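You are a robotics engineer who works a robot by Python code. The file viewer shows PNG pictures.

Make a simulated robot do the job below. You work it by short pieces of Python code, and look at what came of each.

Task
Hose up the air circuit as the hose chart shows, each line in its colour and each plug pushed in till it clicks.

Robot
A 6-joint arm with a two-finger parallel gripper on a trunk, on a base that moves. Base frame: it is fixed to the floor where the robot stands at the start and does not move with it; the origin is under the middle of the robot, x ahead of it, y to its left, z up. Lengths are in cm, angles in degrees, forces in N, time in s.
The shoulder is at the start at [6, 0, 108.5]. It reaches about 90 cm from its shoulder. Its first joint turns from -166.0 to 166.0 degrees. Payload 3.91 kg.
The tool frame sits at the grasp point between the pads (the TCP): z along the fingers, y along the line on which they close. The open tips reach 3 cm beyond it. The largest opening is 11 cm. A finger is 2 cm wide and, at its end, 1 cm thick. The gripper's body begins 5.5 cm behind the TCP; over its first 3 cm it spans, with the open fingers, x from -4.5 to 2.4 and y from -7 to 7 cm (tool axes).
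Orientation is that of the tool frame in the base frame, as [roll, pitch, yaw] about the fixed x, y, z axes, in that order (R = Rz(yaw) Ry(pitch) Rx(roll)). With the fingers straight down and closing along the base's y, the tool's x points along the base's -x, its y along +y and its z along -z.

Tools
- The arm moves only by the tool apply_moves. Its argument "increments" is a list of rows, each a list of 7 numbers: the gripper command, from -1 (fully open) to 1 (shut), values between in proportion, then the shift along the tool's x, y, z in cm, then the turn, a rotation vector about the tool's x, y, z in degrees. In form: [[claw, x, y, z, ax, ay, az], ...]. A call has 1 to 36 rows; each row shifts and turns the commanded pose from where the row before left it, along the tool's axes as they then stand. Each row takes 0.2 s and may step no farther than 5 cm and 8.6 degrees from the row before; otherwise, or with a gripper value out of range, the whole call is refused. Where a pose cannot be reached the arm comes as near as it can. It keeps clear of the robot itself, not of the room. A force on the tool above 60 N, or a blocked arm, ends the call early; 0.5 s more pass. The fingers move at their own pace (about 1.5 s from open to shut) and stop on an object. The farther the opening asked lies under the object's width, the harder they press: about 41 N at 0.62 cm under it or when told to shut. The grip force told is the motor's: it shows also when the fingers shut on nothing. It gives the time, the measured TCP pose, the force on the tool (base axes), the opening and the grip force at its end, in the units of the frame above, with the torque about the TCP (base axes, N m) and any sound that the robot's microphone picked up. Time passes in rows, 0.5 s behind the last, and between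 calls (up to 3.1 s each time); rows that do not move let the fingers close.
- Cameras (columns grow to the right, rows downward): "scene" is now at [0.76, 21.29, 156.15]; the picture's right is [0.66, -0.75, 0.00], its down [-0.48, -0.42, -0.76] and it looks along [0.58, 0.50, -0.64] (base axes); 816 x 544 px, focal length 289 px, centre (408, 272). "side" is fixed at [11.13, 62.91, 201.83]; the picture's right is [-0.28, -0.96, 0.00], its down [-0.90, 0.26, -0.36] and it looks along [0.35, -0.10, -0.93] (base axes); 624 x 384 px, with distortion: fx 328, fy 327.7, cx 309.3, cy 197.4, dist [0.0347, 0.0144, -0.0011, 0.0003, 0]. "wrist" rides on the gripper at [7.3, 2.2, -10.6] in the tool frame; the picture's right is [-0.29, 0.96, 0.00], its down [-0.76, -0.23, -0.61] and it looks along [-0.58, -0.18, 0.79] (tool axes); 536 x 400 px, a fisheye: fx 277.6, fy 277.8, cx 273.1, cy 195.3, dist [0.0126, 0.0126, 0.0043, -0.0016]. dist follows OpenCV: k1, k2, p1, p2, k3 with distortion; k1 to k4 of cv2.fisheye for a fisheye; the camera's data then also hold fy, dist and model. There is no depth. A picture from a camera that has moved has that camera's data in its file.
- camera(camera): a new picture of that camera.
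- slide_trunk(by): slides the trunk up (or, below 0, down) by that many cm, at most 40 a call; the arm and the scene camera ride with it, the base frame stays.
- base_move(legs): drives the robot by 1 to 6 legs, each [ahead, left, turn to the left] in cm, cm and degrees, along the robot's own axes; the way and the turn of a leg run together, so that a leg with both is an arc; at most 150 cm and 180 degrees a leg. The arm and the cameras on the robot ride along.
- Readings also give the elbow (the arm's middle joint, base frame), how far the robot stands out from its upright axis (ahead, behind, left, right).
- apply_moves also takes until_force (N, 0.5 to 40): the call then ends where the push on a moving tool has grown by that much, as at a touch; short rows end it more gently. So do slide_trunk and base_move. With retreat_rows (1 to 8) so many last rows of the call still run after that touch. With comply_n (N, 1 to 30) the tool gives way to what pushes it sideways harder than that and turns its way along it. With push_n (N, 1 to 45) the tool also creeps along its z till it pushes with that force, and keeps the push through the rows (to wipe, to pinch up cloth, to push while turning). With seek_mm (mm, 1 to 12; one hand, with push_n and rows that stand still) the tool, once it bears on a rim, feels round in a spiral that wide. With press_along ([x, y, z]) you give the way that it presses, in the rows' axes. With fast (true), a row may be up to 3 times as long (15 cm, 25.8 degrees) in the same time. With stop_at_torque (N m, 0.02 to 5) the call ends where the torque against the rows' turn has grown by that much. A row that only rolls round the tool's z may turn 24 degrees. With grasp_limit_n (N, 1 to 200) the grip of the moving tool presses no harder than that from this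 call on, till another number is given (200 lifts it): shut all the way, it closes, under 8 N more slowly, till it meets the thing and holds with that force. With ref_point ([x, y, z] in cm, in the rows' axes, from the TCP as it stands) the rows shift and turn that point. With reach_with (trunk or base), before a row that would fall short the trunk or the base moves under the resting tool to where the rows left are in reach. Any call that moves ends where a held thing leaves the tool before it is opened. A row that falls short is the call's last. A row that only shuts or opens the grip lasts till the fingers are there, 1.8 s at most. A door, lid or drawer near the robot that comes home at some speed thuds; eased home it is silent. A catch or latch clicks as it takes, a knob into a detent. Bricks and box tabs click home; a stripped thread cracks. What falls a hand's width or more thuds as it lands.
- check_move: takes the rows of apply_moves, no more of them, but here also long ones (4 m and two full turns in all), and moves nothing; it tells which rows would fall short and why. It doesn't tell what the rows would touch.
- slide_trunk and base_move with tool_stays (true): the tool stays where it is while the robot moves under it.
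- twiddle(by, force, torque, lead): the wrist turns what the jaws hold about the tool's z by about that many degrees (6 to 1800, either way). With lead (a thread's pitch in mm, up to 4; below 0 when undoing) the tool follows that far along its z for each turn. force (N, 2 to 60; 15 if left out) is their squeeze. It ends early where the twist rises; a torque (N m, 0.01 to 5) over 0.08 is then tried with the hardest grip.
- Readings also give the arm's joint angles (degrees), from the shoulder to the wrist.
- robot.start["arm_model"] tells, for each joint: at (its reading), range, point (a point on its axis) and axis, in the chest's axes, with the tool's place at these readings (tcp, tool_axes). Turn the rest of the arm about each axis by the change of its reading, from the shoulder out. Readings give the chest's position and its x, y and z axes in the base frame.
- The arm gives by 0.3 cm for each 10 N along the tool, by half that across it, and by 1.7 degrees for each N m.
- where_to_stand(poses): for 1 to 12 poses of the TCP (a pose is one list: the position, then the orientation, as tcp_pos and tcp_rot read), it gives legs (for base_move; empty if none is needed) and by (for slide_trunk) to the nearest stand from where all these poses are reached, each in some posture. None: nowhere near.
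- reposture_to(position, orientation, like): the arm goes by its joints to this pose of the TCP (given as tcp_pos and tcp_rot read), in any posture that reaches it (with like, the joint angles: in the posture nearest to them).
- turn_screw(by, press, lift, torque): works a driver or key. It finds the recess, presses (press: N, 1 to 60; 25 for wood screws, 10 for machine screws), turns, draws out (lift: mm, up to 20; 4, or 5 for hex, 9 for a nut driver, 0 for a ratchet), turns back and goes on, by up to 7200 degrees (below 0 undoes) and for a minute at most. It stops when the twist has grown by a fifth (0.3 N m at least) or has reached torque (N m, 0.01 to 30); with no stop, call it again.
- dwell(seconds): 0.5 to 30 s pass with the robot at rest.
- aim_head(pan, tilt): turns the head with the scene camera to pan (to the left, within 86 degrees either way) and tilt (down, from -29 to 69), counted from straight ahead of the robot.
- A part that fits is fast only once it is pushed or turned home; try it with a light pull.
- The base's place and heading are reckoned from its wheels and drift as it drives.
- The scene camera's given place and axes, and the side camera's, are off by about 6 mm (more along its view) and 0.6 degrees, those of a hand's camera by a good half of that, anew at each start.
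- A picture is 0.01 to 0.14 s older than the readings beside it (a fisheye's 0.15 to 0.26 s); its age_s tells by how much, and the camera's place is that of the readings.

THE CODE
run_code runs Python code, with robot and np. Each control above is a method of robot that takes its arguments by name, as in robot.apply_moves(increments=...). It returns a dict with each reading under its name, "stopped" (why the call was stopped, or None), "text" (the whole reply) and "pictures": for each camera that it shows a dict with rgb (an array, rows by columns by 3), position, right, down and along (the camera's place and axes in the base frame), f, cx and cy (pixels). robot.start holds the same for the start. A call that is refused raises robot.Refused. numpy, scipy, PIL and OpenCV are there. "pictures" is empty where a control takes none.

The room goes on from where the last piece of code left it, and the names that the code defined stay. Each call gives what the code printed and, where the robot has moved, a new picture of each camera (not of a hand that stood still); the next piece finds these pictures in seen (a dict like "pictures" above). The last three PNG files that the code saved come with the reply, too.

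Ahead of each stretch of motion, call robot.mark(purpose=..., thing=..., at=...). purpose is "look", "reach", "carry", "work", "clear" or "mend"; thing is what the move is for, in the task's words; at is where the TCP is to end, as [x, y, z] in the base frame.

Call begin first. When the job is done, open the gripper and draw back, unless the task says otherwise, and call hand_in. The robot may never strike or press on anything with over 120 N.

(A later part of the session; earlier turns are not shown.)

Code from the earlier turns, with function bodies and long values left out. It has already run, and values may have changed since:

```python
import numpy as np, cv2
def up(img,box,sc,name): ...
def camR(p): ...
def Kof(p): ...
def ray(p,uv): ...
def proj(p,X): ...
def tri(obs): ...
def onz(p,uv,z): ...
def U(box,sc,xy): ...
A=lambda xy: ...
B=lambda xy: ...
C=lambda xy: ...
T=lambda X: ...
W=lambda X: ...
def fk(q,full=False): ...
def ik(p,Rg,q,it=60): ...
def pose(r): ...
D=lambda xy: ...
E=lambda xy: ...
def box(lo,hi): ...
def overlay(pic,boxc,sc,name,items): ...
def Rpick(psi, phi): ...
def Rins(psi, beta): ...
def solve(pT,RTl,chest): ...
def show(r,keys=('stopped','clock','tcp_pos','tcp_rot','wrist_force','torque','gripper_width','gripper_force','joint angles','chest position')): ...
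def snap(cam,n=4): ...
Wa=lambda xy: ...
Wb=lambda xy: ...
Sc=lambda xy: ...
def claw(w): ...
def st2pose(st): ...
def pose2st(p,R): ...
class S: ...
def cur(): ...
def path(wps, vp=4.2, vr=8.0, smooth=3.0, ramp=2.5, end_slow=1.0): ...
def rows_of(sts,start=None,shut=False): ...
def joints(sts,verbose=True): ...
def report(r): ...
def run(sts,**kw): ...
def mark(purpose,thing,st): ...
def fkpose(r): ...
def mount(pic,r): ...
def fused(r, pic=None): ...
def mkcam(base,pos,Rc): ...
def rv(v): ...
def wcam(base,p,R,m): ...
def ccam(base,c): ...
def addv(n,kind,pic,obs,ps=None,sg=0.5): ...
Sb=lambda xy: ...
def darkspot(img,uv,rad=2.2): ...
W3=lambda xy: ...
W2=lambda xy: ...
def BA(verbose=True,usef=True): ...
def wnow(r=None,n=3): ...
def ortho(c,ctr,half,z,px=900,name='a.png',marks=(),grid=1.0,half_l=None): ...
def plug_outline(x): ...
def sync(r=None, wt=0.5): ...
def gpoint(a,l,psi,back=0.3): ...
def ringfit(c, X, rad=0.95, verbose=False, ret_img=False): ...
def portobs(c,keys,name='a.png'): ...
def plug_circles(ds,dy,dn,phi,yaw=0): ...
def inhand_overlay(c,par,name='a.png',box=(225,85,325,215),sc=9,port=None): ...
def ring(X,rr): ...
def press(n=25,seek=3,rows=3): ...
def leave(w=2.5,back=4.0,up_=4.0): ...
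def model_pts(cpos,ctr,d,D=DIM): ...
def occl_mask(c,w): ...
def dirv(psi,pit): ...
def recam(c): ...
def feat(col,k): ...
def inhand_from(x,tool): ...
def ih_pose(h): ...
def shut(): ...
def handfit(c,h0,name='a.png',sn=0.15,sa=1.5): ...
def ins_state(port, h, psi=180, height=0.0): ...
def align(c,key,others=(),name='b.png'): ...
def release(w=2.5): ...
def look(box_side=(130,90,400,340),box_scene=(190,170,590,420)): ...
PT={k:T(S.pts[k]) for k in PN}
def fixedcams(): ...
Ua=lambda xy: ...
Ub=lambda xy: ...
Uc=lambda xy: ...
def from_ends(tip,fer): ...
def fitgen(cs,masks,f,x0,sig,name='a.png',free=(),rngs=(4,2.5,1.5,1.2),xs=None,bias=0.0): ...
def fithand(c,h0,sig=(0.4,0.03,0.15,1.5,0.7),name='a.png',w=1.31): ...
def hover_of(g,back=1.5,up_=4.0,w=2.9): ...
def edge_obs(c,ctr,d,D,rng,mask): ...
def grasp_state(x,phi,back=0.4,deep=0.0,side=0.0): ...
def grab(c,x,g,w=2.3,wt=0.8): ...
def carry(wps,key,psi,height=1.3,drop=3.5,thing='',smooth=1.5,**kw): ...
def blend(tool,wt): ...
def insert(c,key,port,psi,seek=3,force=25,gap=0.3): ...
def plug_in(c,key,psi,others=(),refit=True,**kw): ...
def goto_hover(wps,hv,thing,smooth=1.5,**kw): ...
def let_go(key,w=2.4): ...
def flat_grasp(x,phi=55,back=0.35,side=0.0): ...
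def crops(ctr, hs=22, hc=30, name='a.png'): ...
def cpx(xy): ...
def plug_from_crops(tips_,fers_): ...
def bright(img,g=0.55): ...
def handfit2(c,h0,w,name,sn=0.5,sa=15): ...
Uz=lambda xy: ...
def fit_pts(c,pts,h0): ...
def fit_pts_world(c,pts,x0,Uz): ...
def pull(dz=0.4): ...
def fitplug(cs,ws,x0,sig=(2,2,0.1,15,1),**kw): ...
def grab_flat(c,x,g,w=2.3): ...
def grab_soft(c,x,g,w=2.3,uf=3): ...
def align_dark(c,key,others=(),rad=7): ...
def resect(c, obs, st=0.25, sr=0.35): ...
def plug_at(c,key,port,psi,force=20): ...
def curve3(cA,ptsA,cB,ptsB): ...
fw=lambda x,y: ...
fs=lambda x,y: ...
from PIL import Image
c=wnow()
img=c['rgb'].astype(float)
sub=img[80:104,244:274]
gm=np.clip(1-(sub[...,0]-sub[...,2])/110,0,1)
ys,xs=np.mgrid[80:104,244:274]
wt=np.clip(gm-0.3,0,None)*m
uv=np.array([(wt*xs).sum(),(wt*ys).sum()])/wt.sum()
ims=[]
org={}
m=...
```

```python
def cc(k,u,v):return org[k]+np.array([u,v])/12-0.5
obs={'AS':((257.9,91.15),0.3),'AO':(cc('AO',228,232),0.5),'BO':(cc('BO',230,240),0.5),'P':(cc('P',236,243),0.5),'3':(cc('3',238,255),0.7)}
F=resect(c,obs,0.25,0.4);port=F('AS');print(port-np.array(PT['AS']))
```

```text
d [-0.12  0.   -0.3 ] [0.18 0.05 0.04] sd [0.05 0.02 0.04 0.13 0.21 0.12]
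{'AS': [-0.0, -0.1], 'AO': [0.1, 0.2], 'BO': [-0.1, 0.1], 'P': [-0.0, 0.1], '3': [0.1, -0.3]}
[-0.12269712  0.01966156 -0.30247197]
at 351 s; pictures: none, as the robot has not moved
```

```python
ok=plug_at(c,'AS',port,152);print(ok)
```

```text
corr [-0.07  0.05 -1.26 -0.05 -0.23]
t 351.4 stop None | meas [ 86.68  31.25  97.01 151.85 -46.8 ] d [-0.01  0.03 -0.03 -0.15 -0.22] | F [-0.5 -0.2 -0.1] Tq [-0.01 -0.02  0.02] w 1.34 40.9 | q [-19.7, 43.6, 0.0, 88.0, -70.6, 35.7, 105.1] chest z 108.47
   + joints allow a turn about the tool's z of [60.0, -270.0]
t 356.1 stop stopped in row 3: it sank and bears again, or is held from two sides; the commanded pose is now the measured one | meas [ 86.63  31.23  95.67 152.19 -49.3 ] d [-0.05  0.01 -1.37  0.19 -2.72] | F [-1.1 -0.4  2.5] Tq [-0.    0.07  0.  ] w 1.34 40.9 | q [-20.4, 45.5, 0.0, 89.4, -78.9, 35.9, 114.1] chest z 108.45
   + mean force [-0.56, 0.86, 7.09]
   + joints allow a turn about the tool's z of [50.0, -280.0]
   + the tool went since the first touch [-0.15, 0.0, -0.68]
   + heard snap
   + stopped in row 3 it sank and bears again, or is held from two sides; the commanded pose is now the measured one
depth 1.07 lateral [-0.05  0.01] heard snap
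t 356.7 stop None | meas [ 86.66  31.23  95.66 152.18 -49.  ] d [ 0.03 -0.   -0.32 -0.    0.3 ] | F [-0.2  1.  -4.9] Tq [ 0.06  0.1  -0.01] w 1.34 41.1 | q [-20.4, 45.5, 0.0, 89.1, -77.9, 35.9, 112.9] chest z 108.46
   + joints allow a turn about the tool's z of [60.0, -280.0]
PULL rose -0.0 Fz -4.9
True
at 357 s; pictures: scene, wrist, side, e.png
```

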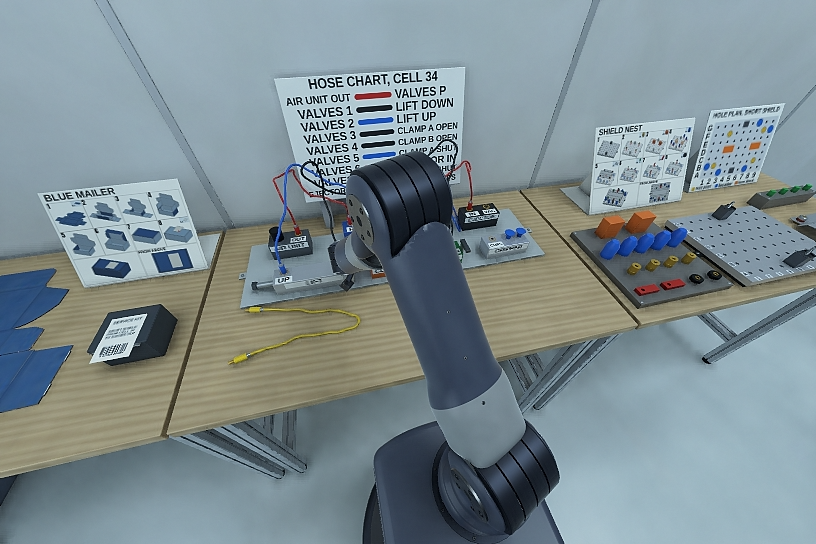

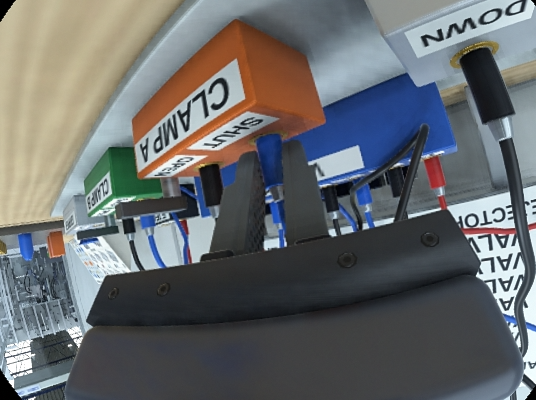

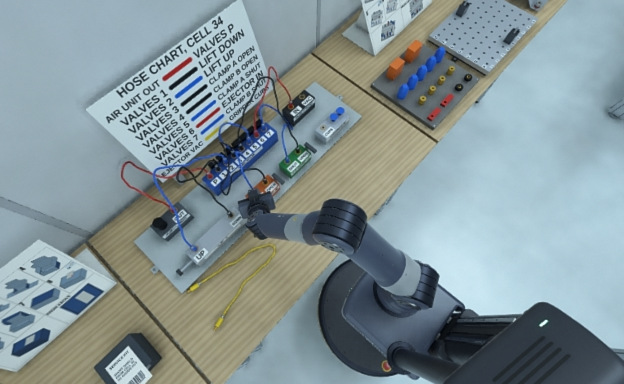

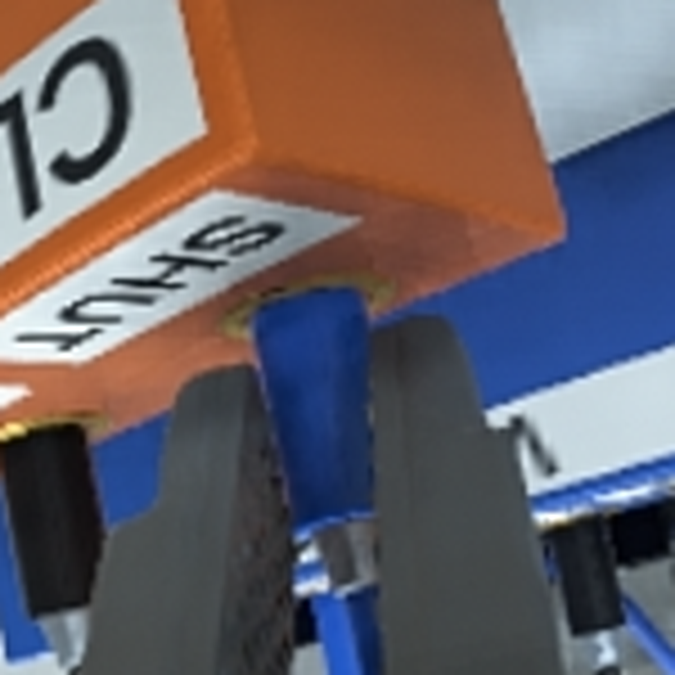

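```python
c=look(box_side=(160,200,320,345),box_scene=(210,250,400,380))
crops([64,69,88.8],hs=18,hc=24,name='a.png')
```

```text
at 357 s; pictures: b.png, c.png, a.png
```

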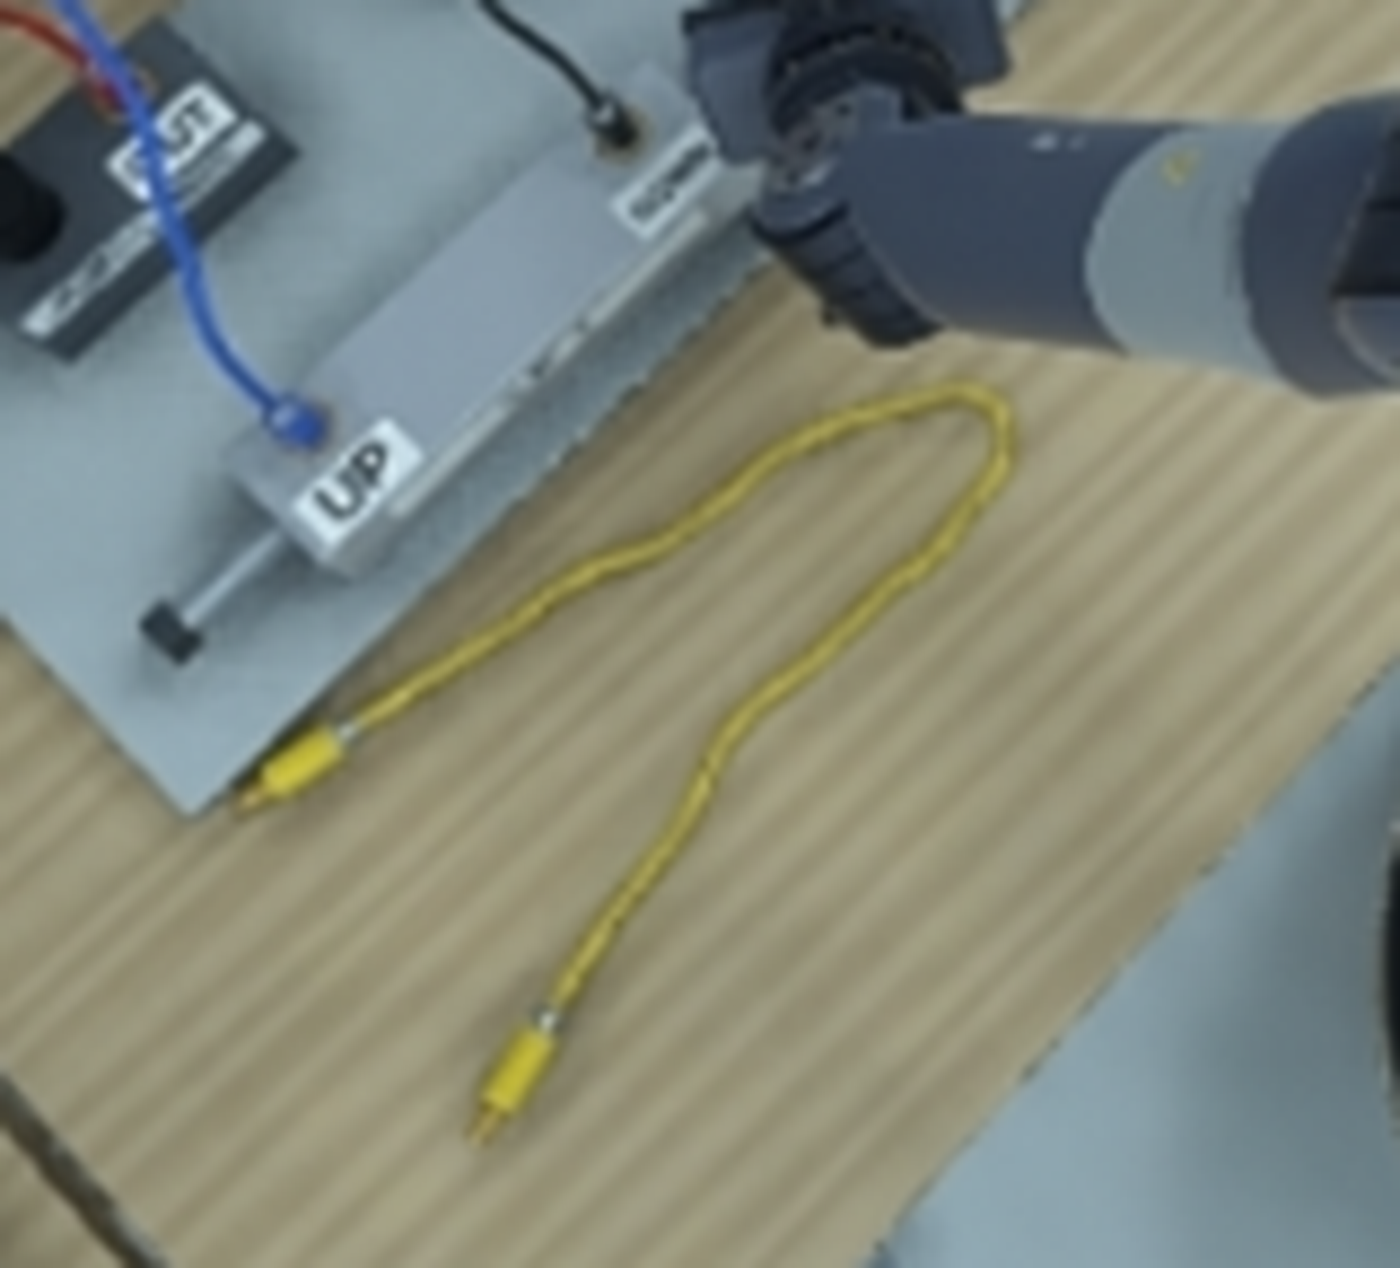

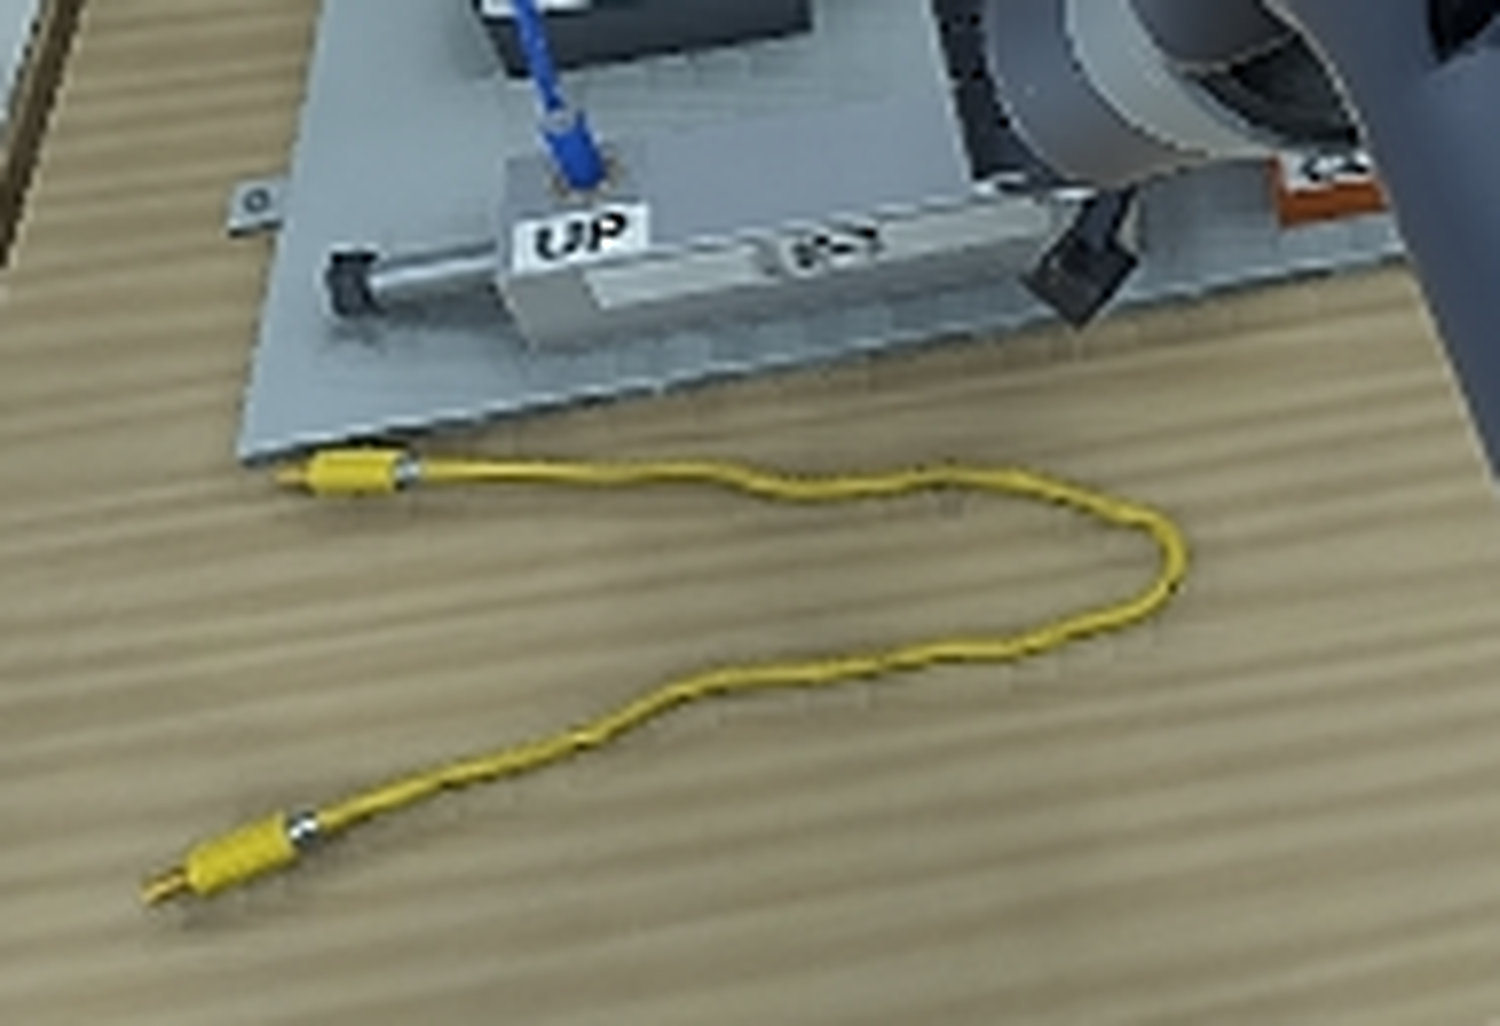

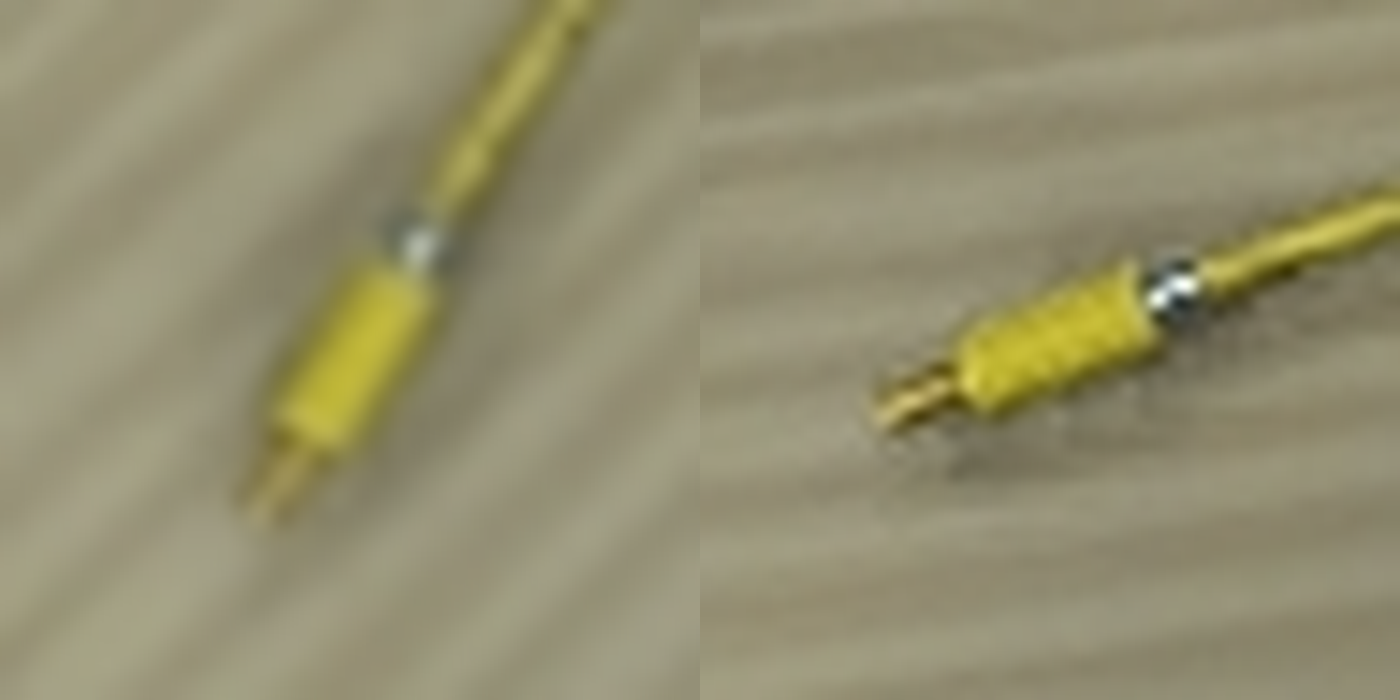

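```python
x0=plug_from_crops([(258,522),(878,420)],[(435,212),(1205,278)])
sd,sc=fixedcams()
P=[(478,1140),(555,1005),(620,910),(690,815),(730,725),(830,645),(930,555),(995,475),(1003,420),(965,392),(870,415),(780,455),(690,530),(570,585),(460,660),(360,720),(235,808)]
Q=np.array([onz(sd,(160+u/8.75-0.5,200+v/8.75-0.5),88.6) for u,v in P]);print(Q.round(1));print('len',np.linalg.norm(np.diff(Q,axis=0),axis=1).sum())
print('chest',T(np.array(S.last['chest position'])))
h=[0.42,-0.03,0.26,47,0]
import itertools
def q_at(st,q0=(0,50,70,0,60,0)):
    ch=np.array(S.last['chest position']);CA=np.array(S.last['chest axes']);p,R=st2pose(st);q,e=ik(CA@(p-ch),CA@R,np.array(q0,float));return q.round(0),round(e,2)
for key in ('VAC','CUPS'):
    for psi in (130,140,150,160,170,180,190,200,210):
        print(key,psi,*q_at(ins_state(PT[key],h,psi,-1.5),(-25,55,60,(psi-160)*1.5,35,-(psi-160)*1.5)))
```

```text
[ 64.34  68.88  88.78 105.18  -2.49] len 5.28 [0.04 0.04 0.04 0.04]
[[ 16.9  94.3  88.6]
 [ 20.7  90.8  88.6]
 [ 23.3  87.9  88.6]
 [ 26.   84.7  88.6]
 [ 28.8  82.6  88.6]
 [ 30.8  78.3  88.6]
 [ 33.1  73.8  88.6]
 [ 35.5  70.6  88.6]
 [ 37.6  69.8  88.6]
 [ 39.1  71.   88.6]
 [ 39.2  74.9  88.6]
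 [ 38.6  78.7  88.6]
 [ 36.6  82.7  88.6]
 [ 35.8  87.6  88.6]
 [ 34.1  92.2  88.6]
 [ 32.8  96.2  88.6]
 [ 30.9 101.3  88.6]]
len 66.4089730172065
chest [ 22.5516258   22.40201271 108.46      ]
VAC 130 [ 19.  72.  28. -31.  46.  48.] 0.01
VAC 140 [ 21.  69.  34. -23.  38.  34.] 0.0
VAC 150 [ 23.  68.  37. -10.  33.  15.] 0.0
VAC 160 [26. 68. 37.  6. 32. -8.] 0.0
VAC 170 [ 28.  69.  35.  20.  36. -29.] 0.0
VAC 180 [ 30.  71.  30.  29.  43. -44.] 0.01
VAC 190 [ 32.  75.  22.  34.  53. -55.] 0.0
VAC 200 [ 34.  83.   6.  36.  66. -60.] 0.0
VAC 210 [ 35.  89.  -6.  38.  77. -65.] 1.78
CUPS 130 [ 19.  49.  78. -57.  26.  79.] 0.0
CUPS 140 [ 22.  48.  81. -52.  16.  66.] 0.0
CUPS 150 [ 25.  47.  82. -28.   9.  32.] 0.01
CUPS 160 [ 29.  47.  82.  31.   9. -36.] 0.0
CUPS 170 [ 32.  48.  81.  53.  17. -67.] 0.0
CUPS 180 [ 35.  49.  78.  57.  26. -80.] 0.0
CUPS 190 [ 37.  51.  73.  56.  36. -87.] 0.0
CUPS 200 [ 39.  54.  68.  54.  46. -92.] 0.0
CUPS 210 [ 40.  57.  61.  51.  55. -97.] 0.0
at 357 s; pictures: none, as the robot has not moved
```

```python
S.col='yellow'
x0[4]=0;x0[2]=88.8
g=flat_grasp(x0,47,back=0.45);print(g)
wps=[leave(2.2,4,3.5),(73,41,104,138,-15,2.4),(65,59,99,112,35,2.6)]
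sts=path(wps+[hover_of(g,2,4,w=2.6)],smooth=1.5);Q=joints(sts)
if Q[:,4].max()<112 and Q[:,4].min()>20:
    let_go('AS',2.2)
    wps[0]=leave(2.2,4,3.5)
    r=goto_hover(wps,hover_of(g,2,4,w=2.6),'yellow plug of line 9')
    c=look(box_side=(160,100,370,345),box_scene=(210,130,480,380))
```

```text
[64.46277714111115, 68.4457063401413, np.float64(88.69510834575988), 105.18336157847102, 47]
n 18 qend [-33.  51.  81.  63.  50.  65.] min [-33.  31.  76. -78.  36.  65.] max [-20.  51.  92.  63.  69. 113.] maxstep [ 2.  5.  3. 15.  6. 11.] err 0.01
t 357.7 stop None | meas [ 86.68  31.36  95.7  152.28 -48.9 ] d [ 0.05  0.13 -0.29  0.1   0.4 ] | F [ 0.4 -0.1  0.4] Tq [-0.03 -0.02 -0.02] w 2.22 0.2 | q [-20.3, 45.4, 0.0, 89.1, -77.4, 35.8, 112.4] chest z 108.48
   + mean force [0.43, 0.22, -0.6]
   + joints allow a turn about the tool's z of [60.0, -280.0]
n 18 qend [-33.  51.  81.  64.  50.  65.] min [-33.  31.  76. -77.  36.  65.] max [-20.  51.  92.  64.  69. 112.] maxstep [ 2.  5.  3. 15.  6. 11.] err 0.01
t 361.9 stop None | meas [ 65.05  66.75  92.62 105.02  46.5 ] d [ 0.07  0.23 -0.07 -0.16 -0.5 ] | F [ 0.1 -0.3 -0.5] Tq [-0.03  0.01  0.01] w 2.52 0.1 | q [-33.4, 51.2, 0.0, 80.9, 63.4, 49.6, 65.3] chest z 108.43
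   + joints allow a turn about the tool's z of [100.0, -230.0]
at 362 s; pictures: scene, wrist, side, a.png, b.png, c.png
```

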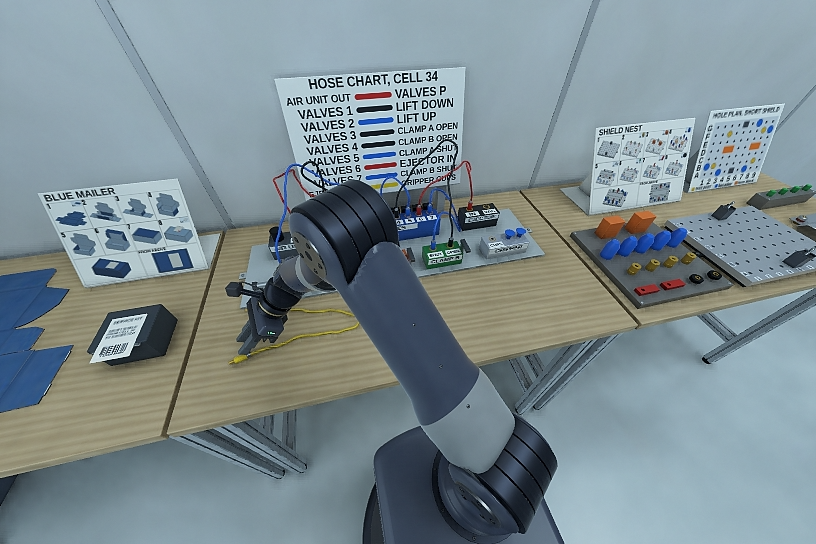

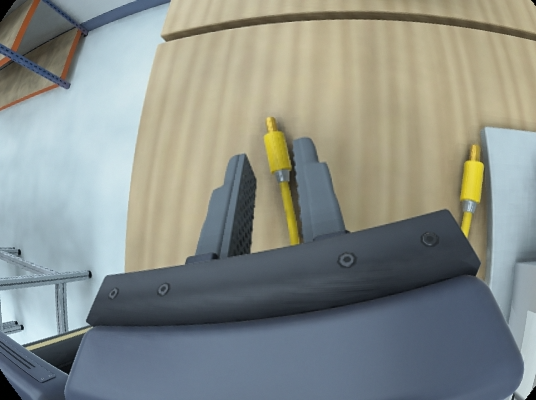

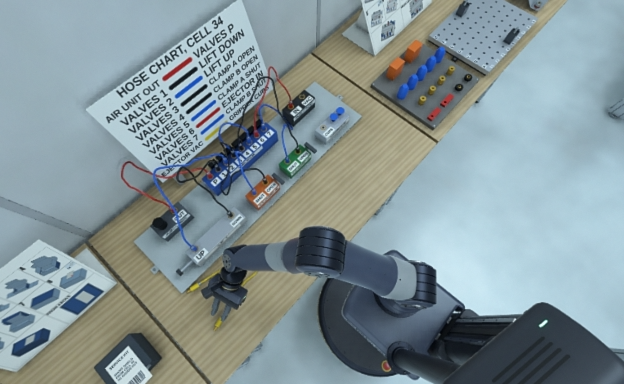

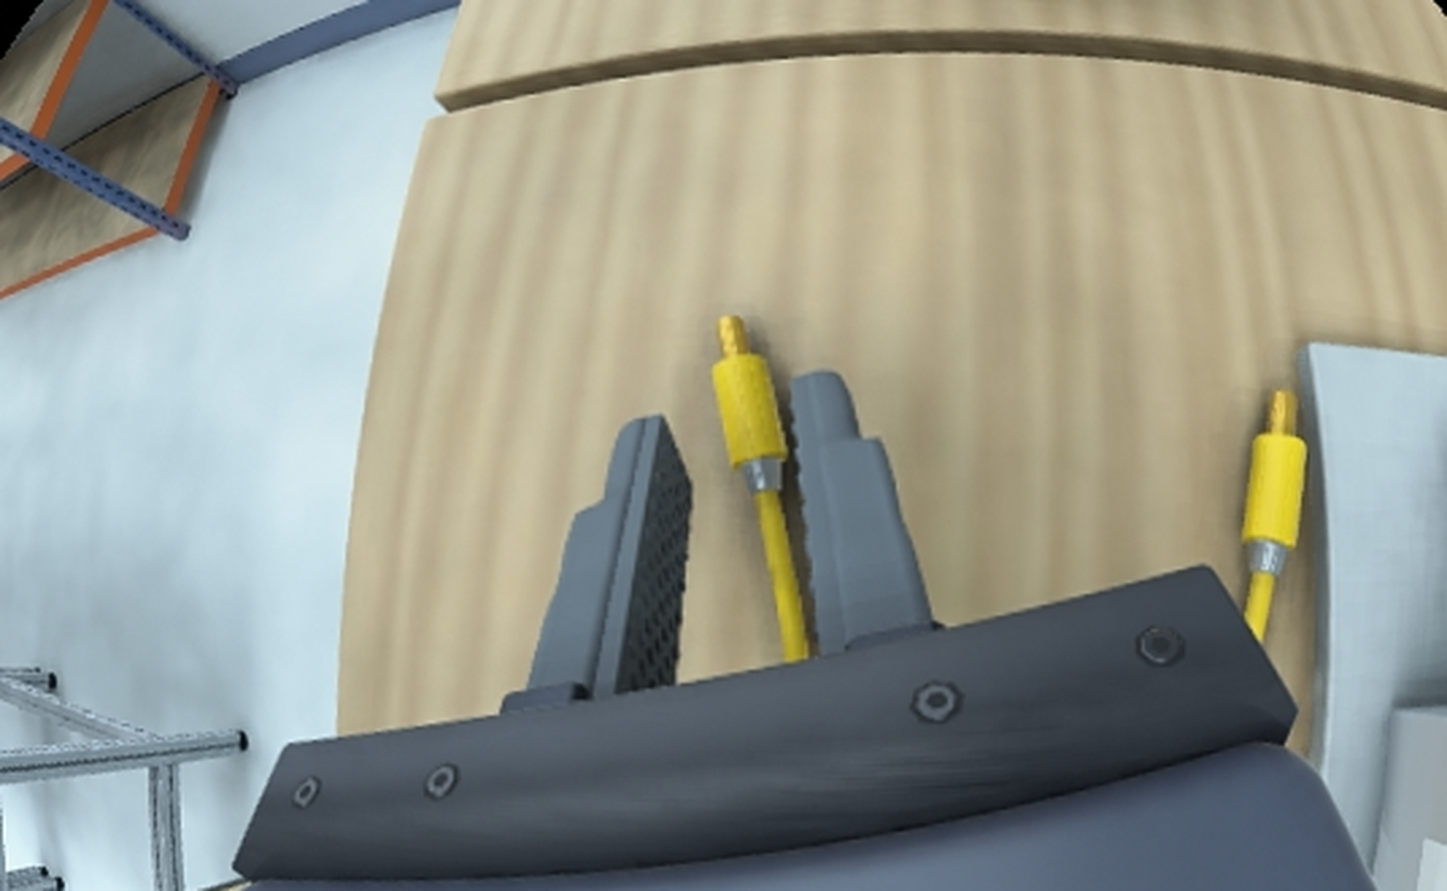

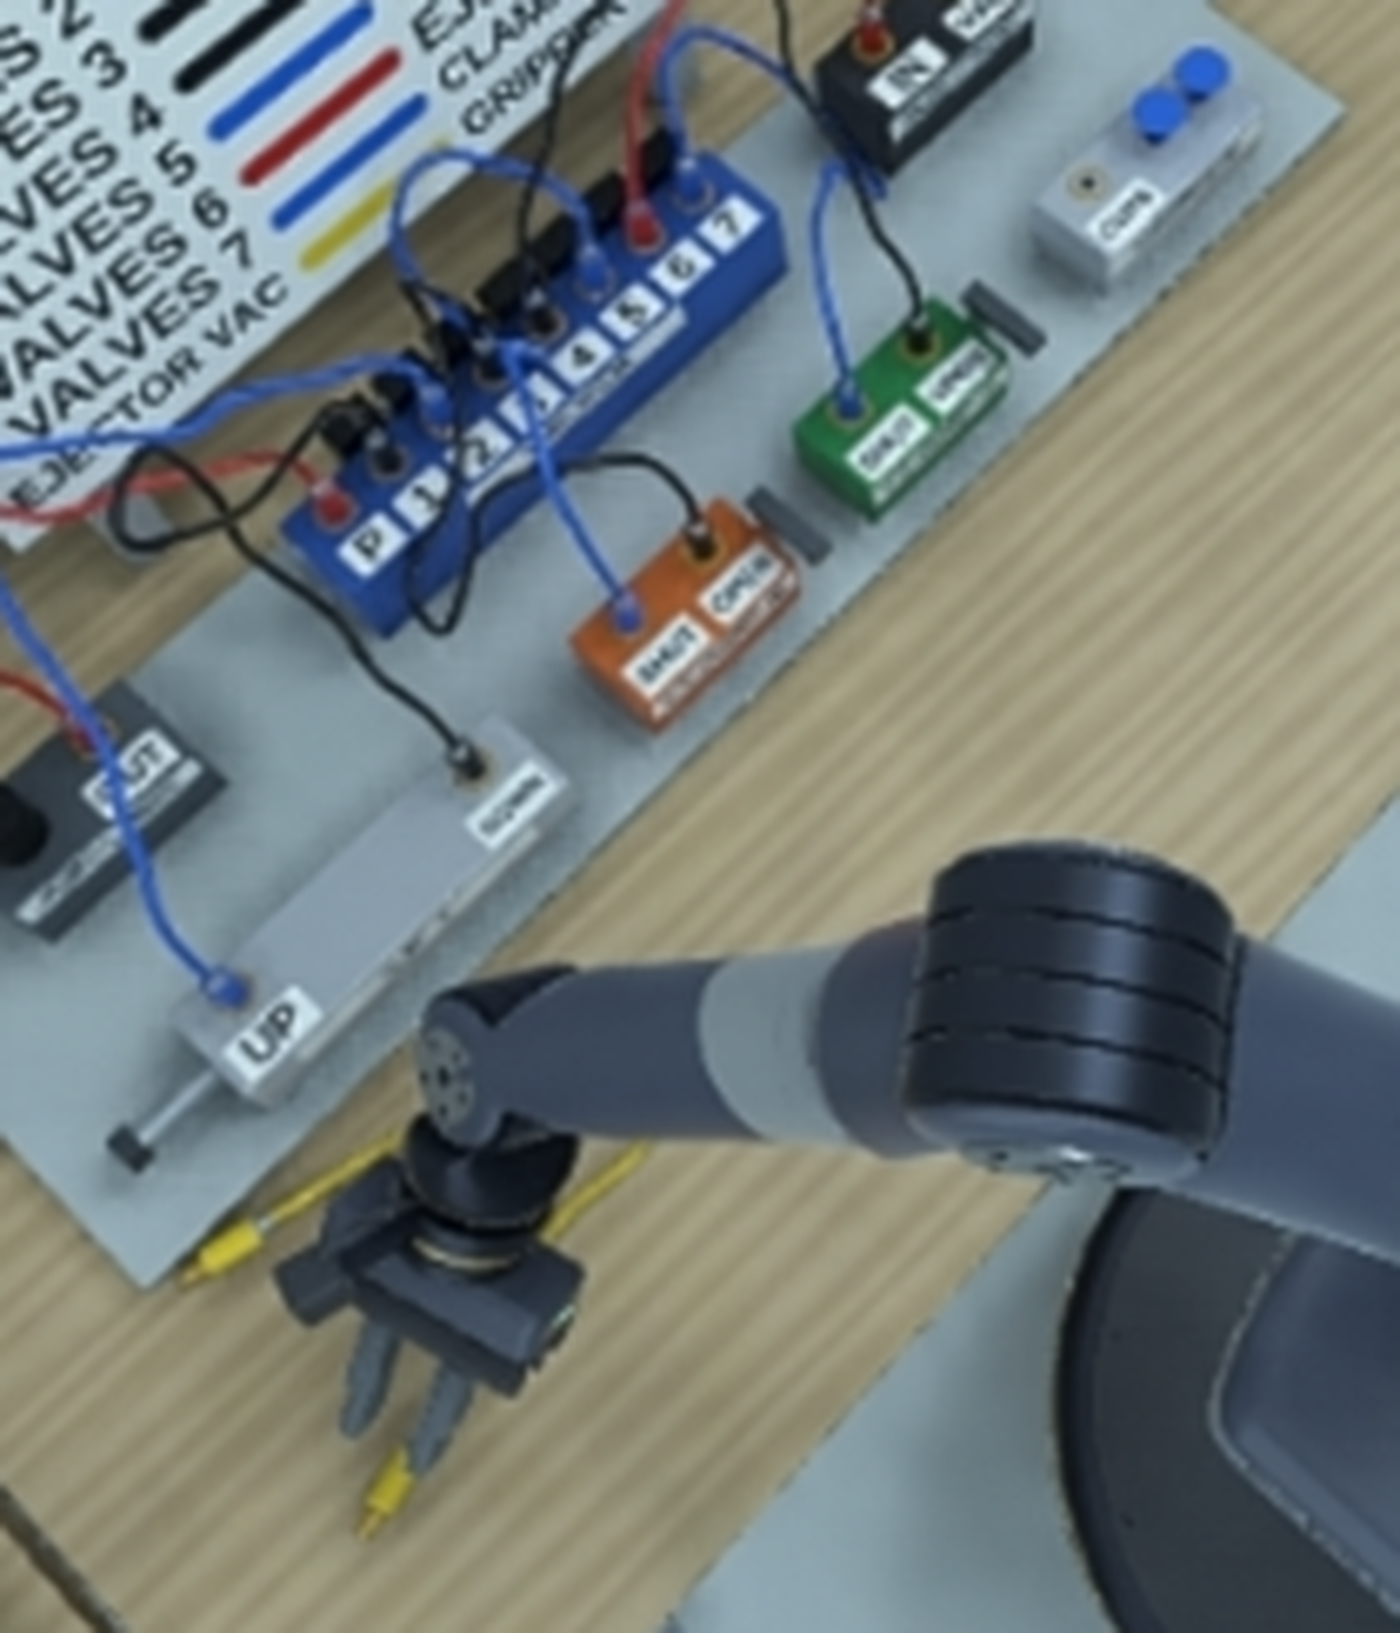

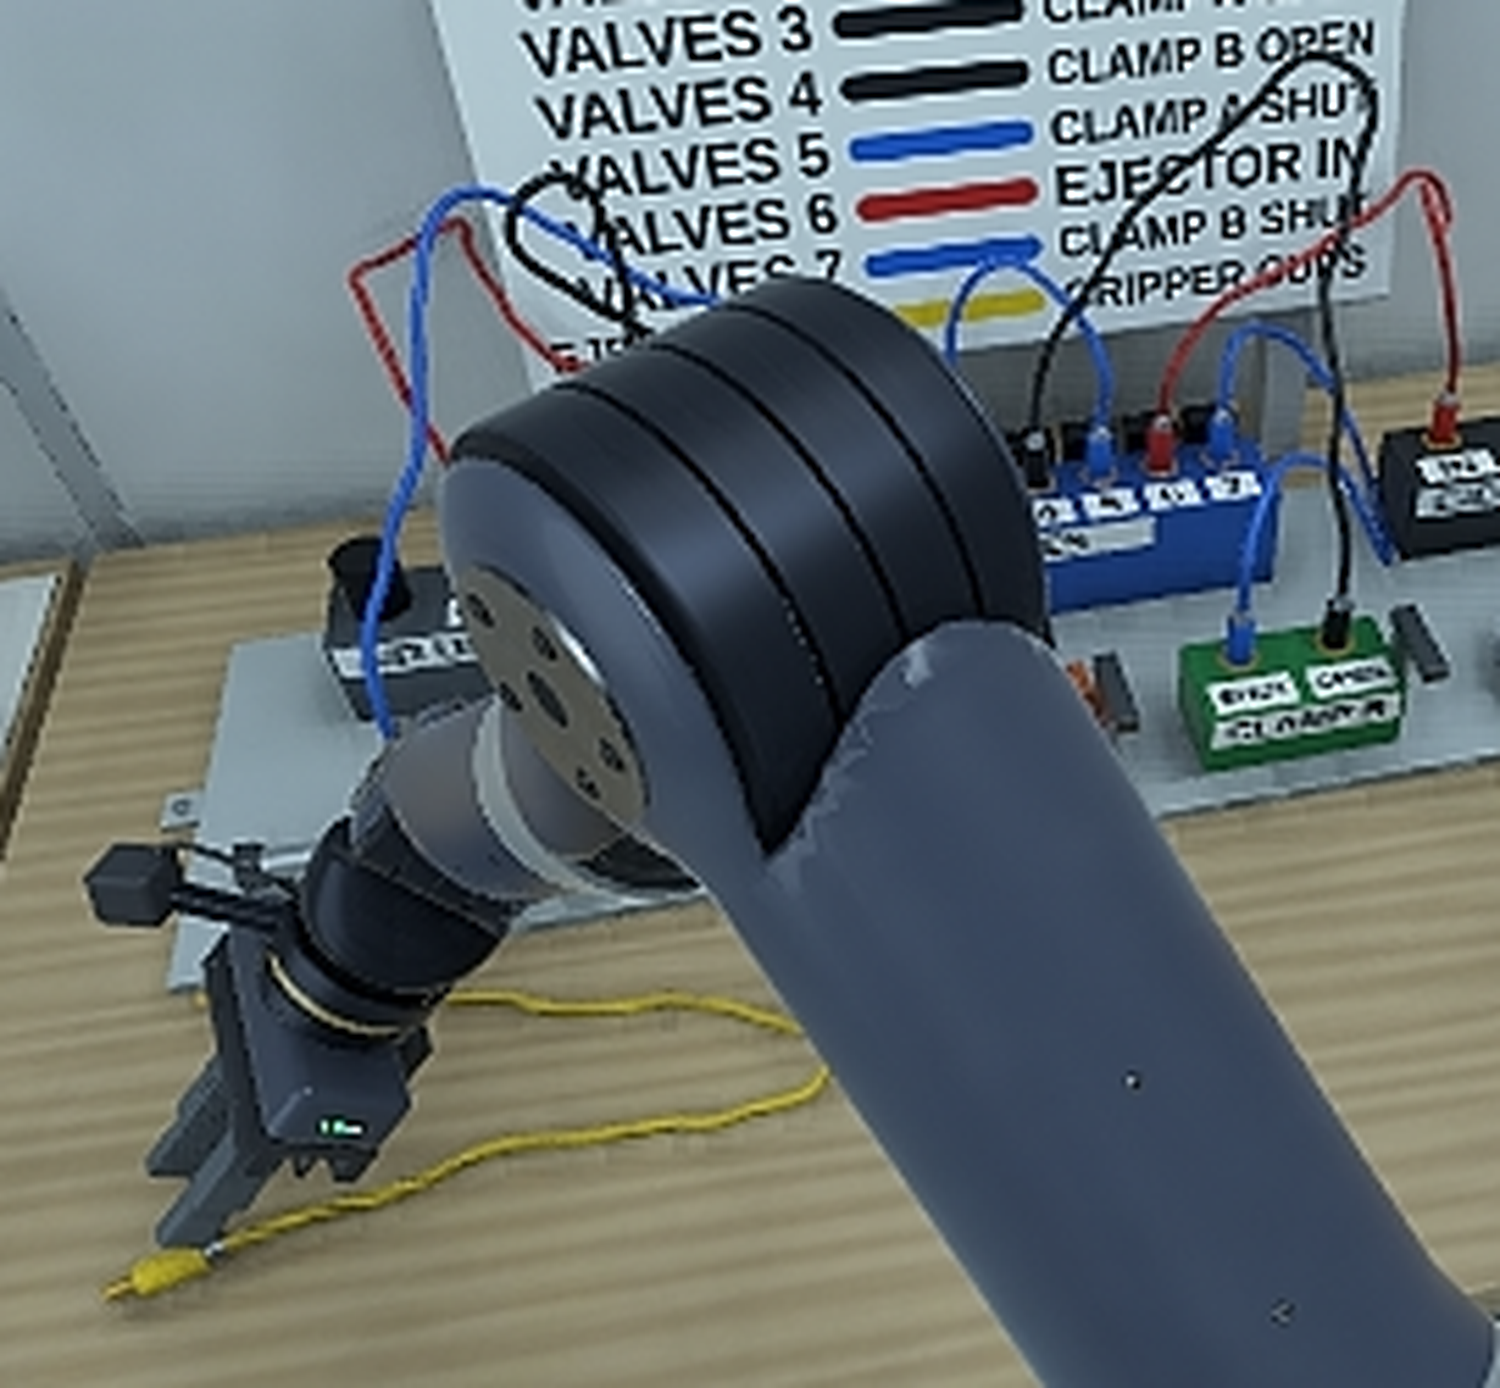

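```python
c=wnow()
x=fitplug([c],[2.55],[64.34,68.88,88.8,105,0],(1,1,0.05,10,1),name='a.png');print(x)
```

```text
fit [ 64.172  68.755  88.819 104.7     0.549   0.   ] +- [0.013 0.019 0.047 0.331 0.638 0.001] pts [60]
[ 64.17247747  68.75480816  88.81889628 104.6998674    0.54921865]
at 362 s; pictures: a.png
```

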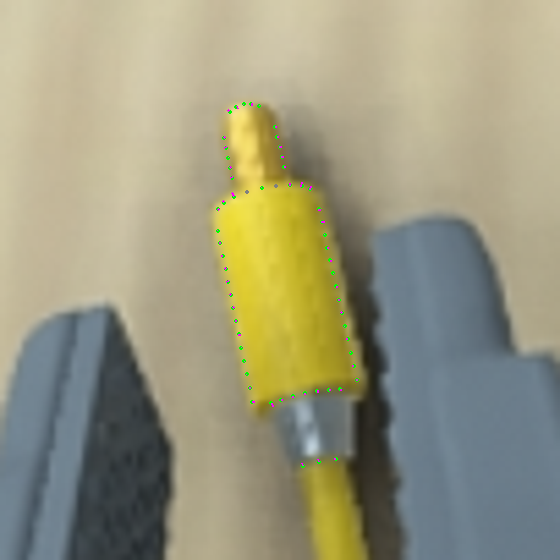

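```python
g=flat_grasp(x,47,back=0.45);print(g)
mark('reach','yellow plug of line 9',g)
r=grab_flat(c,x,g,w=2.3)
```

```text
[64.28666753505424, 68.31953740448174, np.float64(88.69510834575988), 104.69986739668414, 47]
t 363.1 stop None | meas [ 64.26  68.21  89.16 104.53  47.1 ] d [-0.03 -0.11  0.01 -0.17  0.1 ] | F [ 0.1  0.1 -0.1] Tq [ 0.02 -0.01  0.01] w 2.3 0.0 | q [-35.2, 55.9, 0.0, 79.9, 67.9, 47.1, 61.7] chest z 108.43
   + joints allow a turn about the tool's z of [110.0, -230.0]
t 364.6 stop stopped in row 5: the force on the tool changed by as much as was asked; the commanded pose now lies on the row's line, as far along as the tool got | meas [ 64.34  68.15  88.68 104.53  47.1 ] d [ 0.05 -0.17  0.48 -0.17  0.1 ] | F [ 0.5 -0.8  0.2] Tq [-0.02  0.01 -0.02] w 2.3 0.1 | q [-35.1, 56.4, 0.0, 79.8, 68.2, 47.0, 61.1] chest z 108.43
   + joints allow a turn about the tool's z of [110.0, -230.0]
   + stopped in row 5 the force on the tool changed by as much as was asked; the commanded pose now lies on the row's line, as far along as the tool got
t 365.1 stop None | meas [ 64.3   68.15  88.68 104.33  47.  ] d [-0.04  0.    0.01 -0.2  -0.1 ] | F [-1.   0.4  0.2] Tq [-0.04  0.   -0.01] w 1.34 41.1 | q [-35.2, 56.3, 0.0, 79.9, 68.2, 46.9, 61.3] chest z 108.43
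   + mean force [-0.16, -0.16, 0.19]
   + joints allow a turn about the tool's z of [110.0, -230.0]
h geom [ 0.63  0.    0.14 46.45  0.  ]
at 365 s; pictures: scene, wrist, side
```

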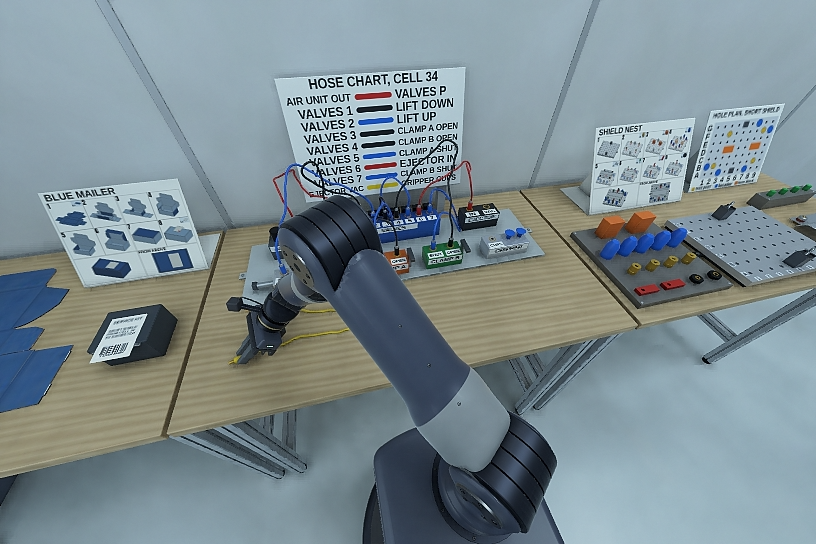

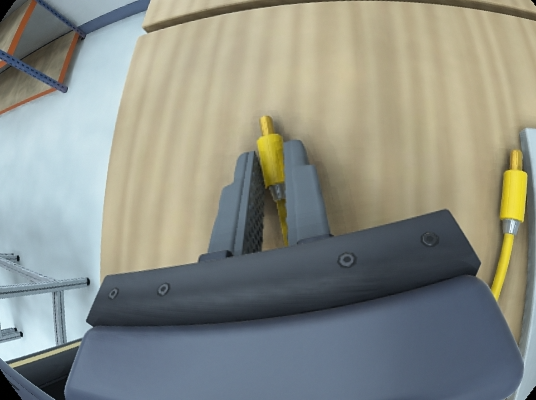

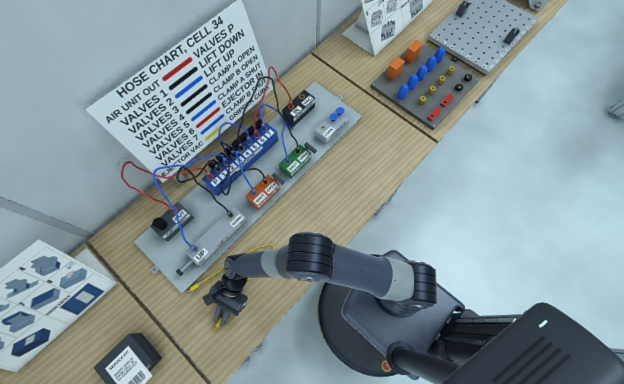

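```python
c=wnow();S.h=handfit(c,S.h,name='a.png');print(S.h,S.last['gripper_width'])
wps=[(64.5,67,96,105,45),(65,52,122,115,10),(66,30,139,130,-15),(67,-4,139,140,-25),(69,-15,132,145,-30),(82,-14,118,152,-38),(98,-10,107,165,-43)]
hv=ins_state(PT['VAC'],S.h,168,1.3);print(hv)
sts=path([list(w)+[0] for w in wps]+[[hv[0],hv[1],hv[2]+3,hv[3],hv[4],0],hv+[0]],smooth=3);Q=joints(sts)
for s,q in zip(sts,Q[1:]):print(s[:5].round(0),q.round(0))
```

```text
fit [ 0.482 -0.028  0.14  46.128  0.063  0.04 ] +- [0.026 0.012 0.075 0.702 0.201 0.084] pts [41]
[ 0.4824905  -0.02835386  0.14033687 46.12801825  0.06341054] 1.34
[np.float64(102.04747949744963), np.float64(-9.479760612760312), np.float64(99.7900404869955), 168, np.float64(-43.87198174780799)]
n 40 qend [ 28.  66.  36.  17.  36. -24.] min [-35.   8.  36. -16.  36. -24.] max [ 45.  66.  81.  68. 118. 101.] maxstep [7. 6. 6. 9. 7. 8.] err 0.01
[ 64.  68.  90. 104.  47.] [-35.  55.  80.  66.  47.  63.]
[ 64.  67.  93. 105.  46.] [-35.  51.  81.  62.  49.  68.]
[ 65.  66.  97. 106.  43.] [-34.  46.  80.  55.  52.  76.]
[ 65.  64. 100. 107.  39.] [-34.  41.  79.  46.  56.  83.]
[ 65.  62. 104. 108.  34.] [-33.  36.  77.  38.  61.  90.]
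[ 65.  60. 108. 109.  29.] [-33.  33.  74.  31.  68.  95.]
[ 65.  58. 111. 111.  24.] [-33.  30.  71.  25.  75.  98.]
[ 65.  56. 115. 112.  20.] [-33.  27.  67.  19.  82. 100.]
[ 65.  54. 119. 114.  15.] [-33.  26.  62.  14.  90. 101.]
[ 65.  51. 122. 115.  10.] [-33.  24.  58.  10.  97. 100.]
[ 65.  48. 125. 118.   6.] [-31.  22.  55.   6. 102.  96.]
[ 65.  45. 127. 120.   2.] [-29.  21.  52.   2. 107.  92.]
[ 65.  42. 130. 122.  -2.] [-27.  19.  50.  -2. 111.  86.]
[ 66.  38. 133. 124.  -6.] [-25.  17.  48.  -6. 114.  80.]
[ 66.  35. 135. 127.  -9.] [-23.  16.  45. -10. 116.  73.]
[ 66.  31. 138. 129. -13.] [-20.  15.  43. -14. 118.  65.]
[ 66.  27. 139. 131. -16.] [-15.  13.  44. -16. 116.  58.]
[ 66.  23. 139. 132. -17.] [ -9.  11.  46. -16. 114.  51.]
[ 66.  19. 139. 133. -18.] [ -2.   9.  48. -15. 111.  44.]
[ 66.  15. 139. 134. -19.] [  5.   8.  49. -14. 108.  36.]
[ 67.  11. 139. 136. -21.] [ 12.   9.  49. -12. 105.  29.]
[ 67.   7. 139. 137. -22.] [ 19.   9.  49. -10. 102.  22.]
[ 67.   3. 139. 138. -23.] [ 25.  11.  47.  -7. 100.  16.]
[ 67.  -2. 139. 139. -24.] [31. 13. 45. -4. 97.  9.]
[ 67.  -6. 138. 141. -26.] [37. 15. 45. -2. 94.  4.]
[ 68.  -9. 136. 142. -27.] [41. 17. 47.  1. 88. -1.]
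[ 69. -12. 133. 144. -29.] [44. 20. 49.  3. 83. -6.]
[ 71. -14. 131. 146. -31.] [45. 22. 51.  5. 76. -9.]
[ 73. -15. 127. 147. -33.] [ 43.  24.  55.   5.  69. -10.]
[ 76. -14. 124. 149. -34.] [ 41.  26.  58.   6.  62. -10.]
[ 79. -14. 121. 150. -36.] [ 40.  29.  60.   6.  56. -10.]
[ 82. -14. 119. 152. -38.] [ 38.  32.  60.   7.  50. -11.]
[ 85. -13. 116. 154. -39.] [ 36.  36.  59.   8.  46. -12.]
[ 88. -12. 114. 157. -40.] [ 34.  41.  57.   9.  44. -14.]
[ 92. -12. 111. 160. -41.] [ 32.  45.  53.  11.  42. -16.]
[ 95. -11. 109. 163. -42.] [ 31.  51.  48.  12.  40. -18.]
[ 98. -10. 106. 165. -43.] [ 29.  56.  43.  14.  39. -20.]
[101. -10. 103. 167. -44.] [ 28.  62.  38.  16.  39. -23.]
[102. -10. 101. 168. -44.] [ 28.  65.  36.  17.  37. -24.]
[102.  -9. 100. 168. -44.] [ 28.  66.  36.  17.  36. -24.]
at 365 s; pictures: a.png
```

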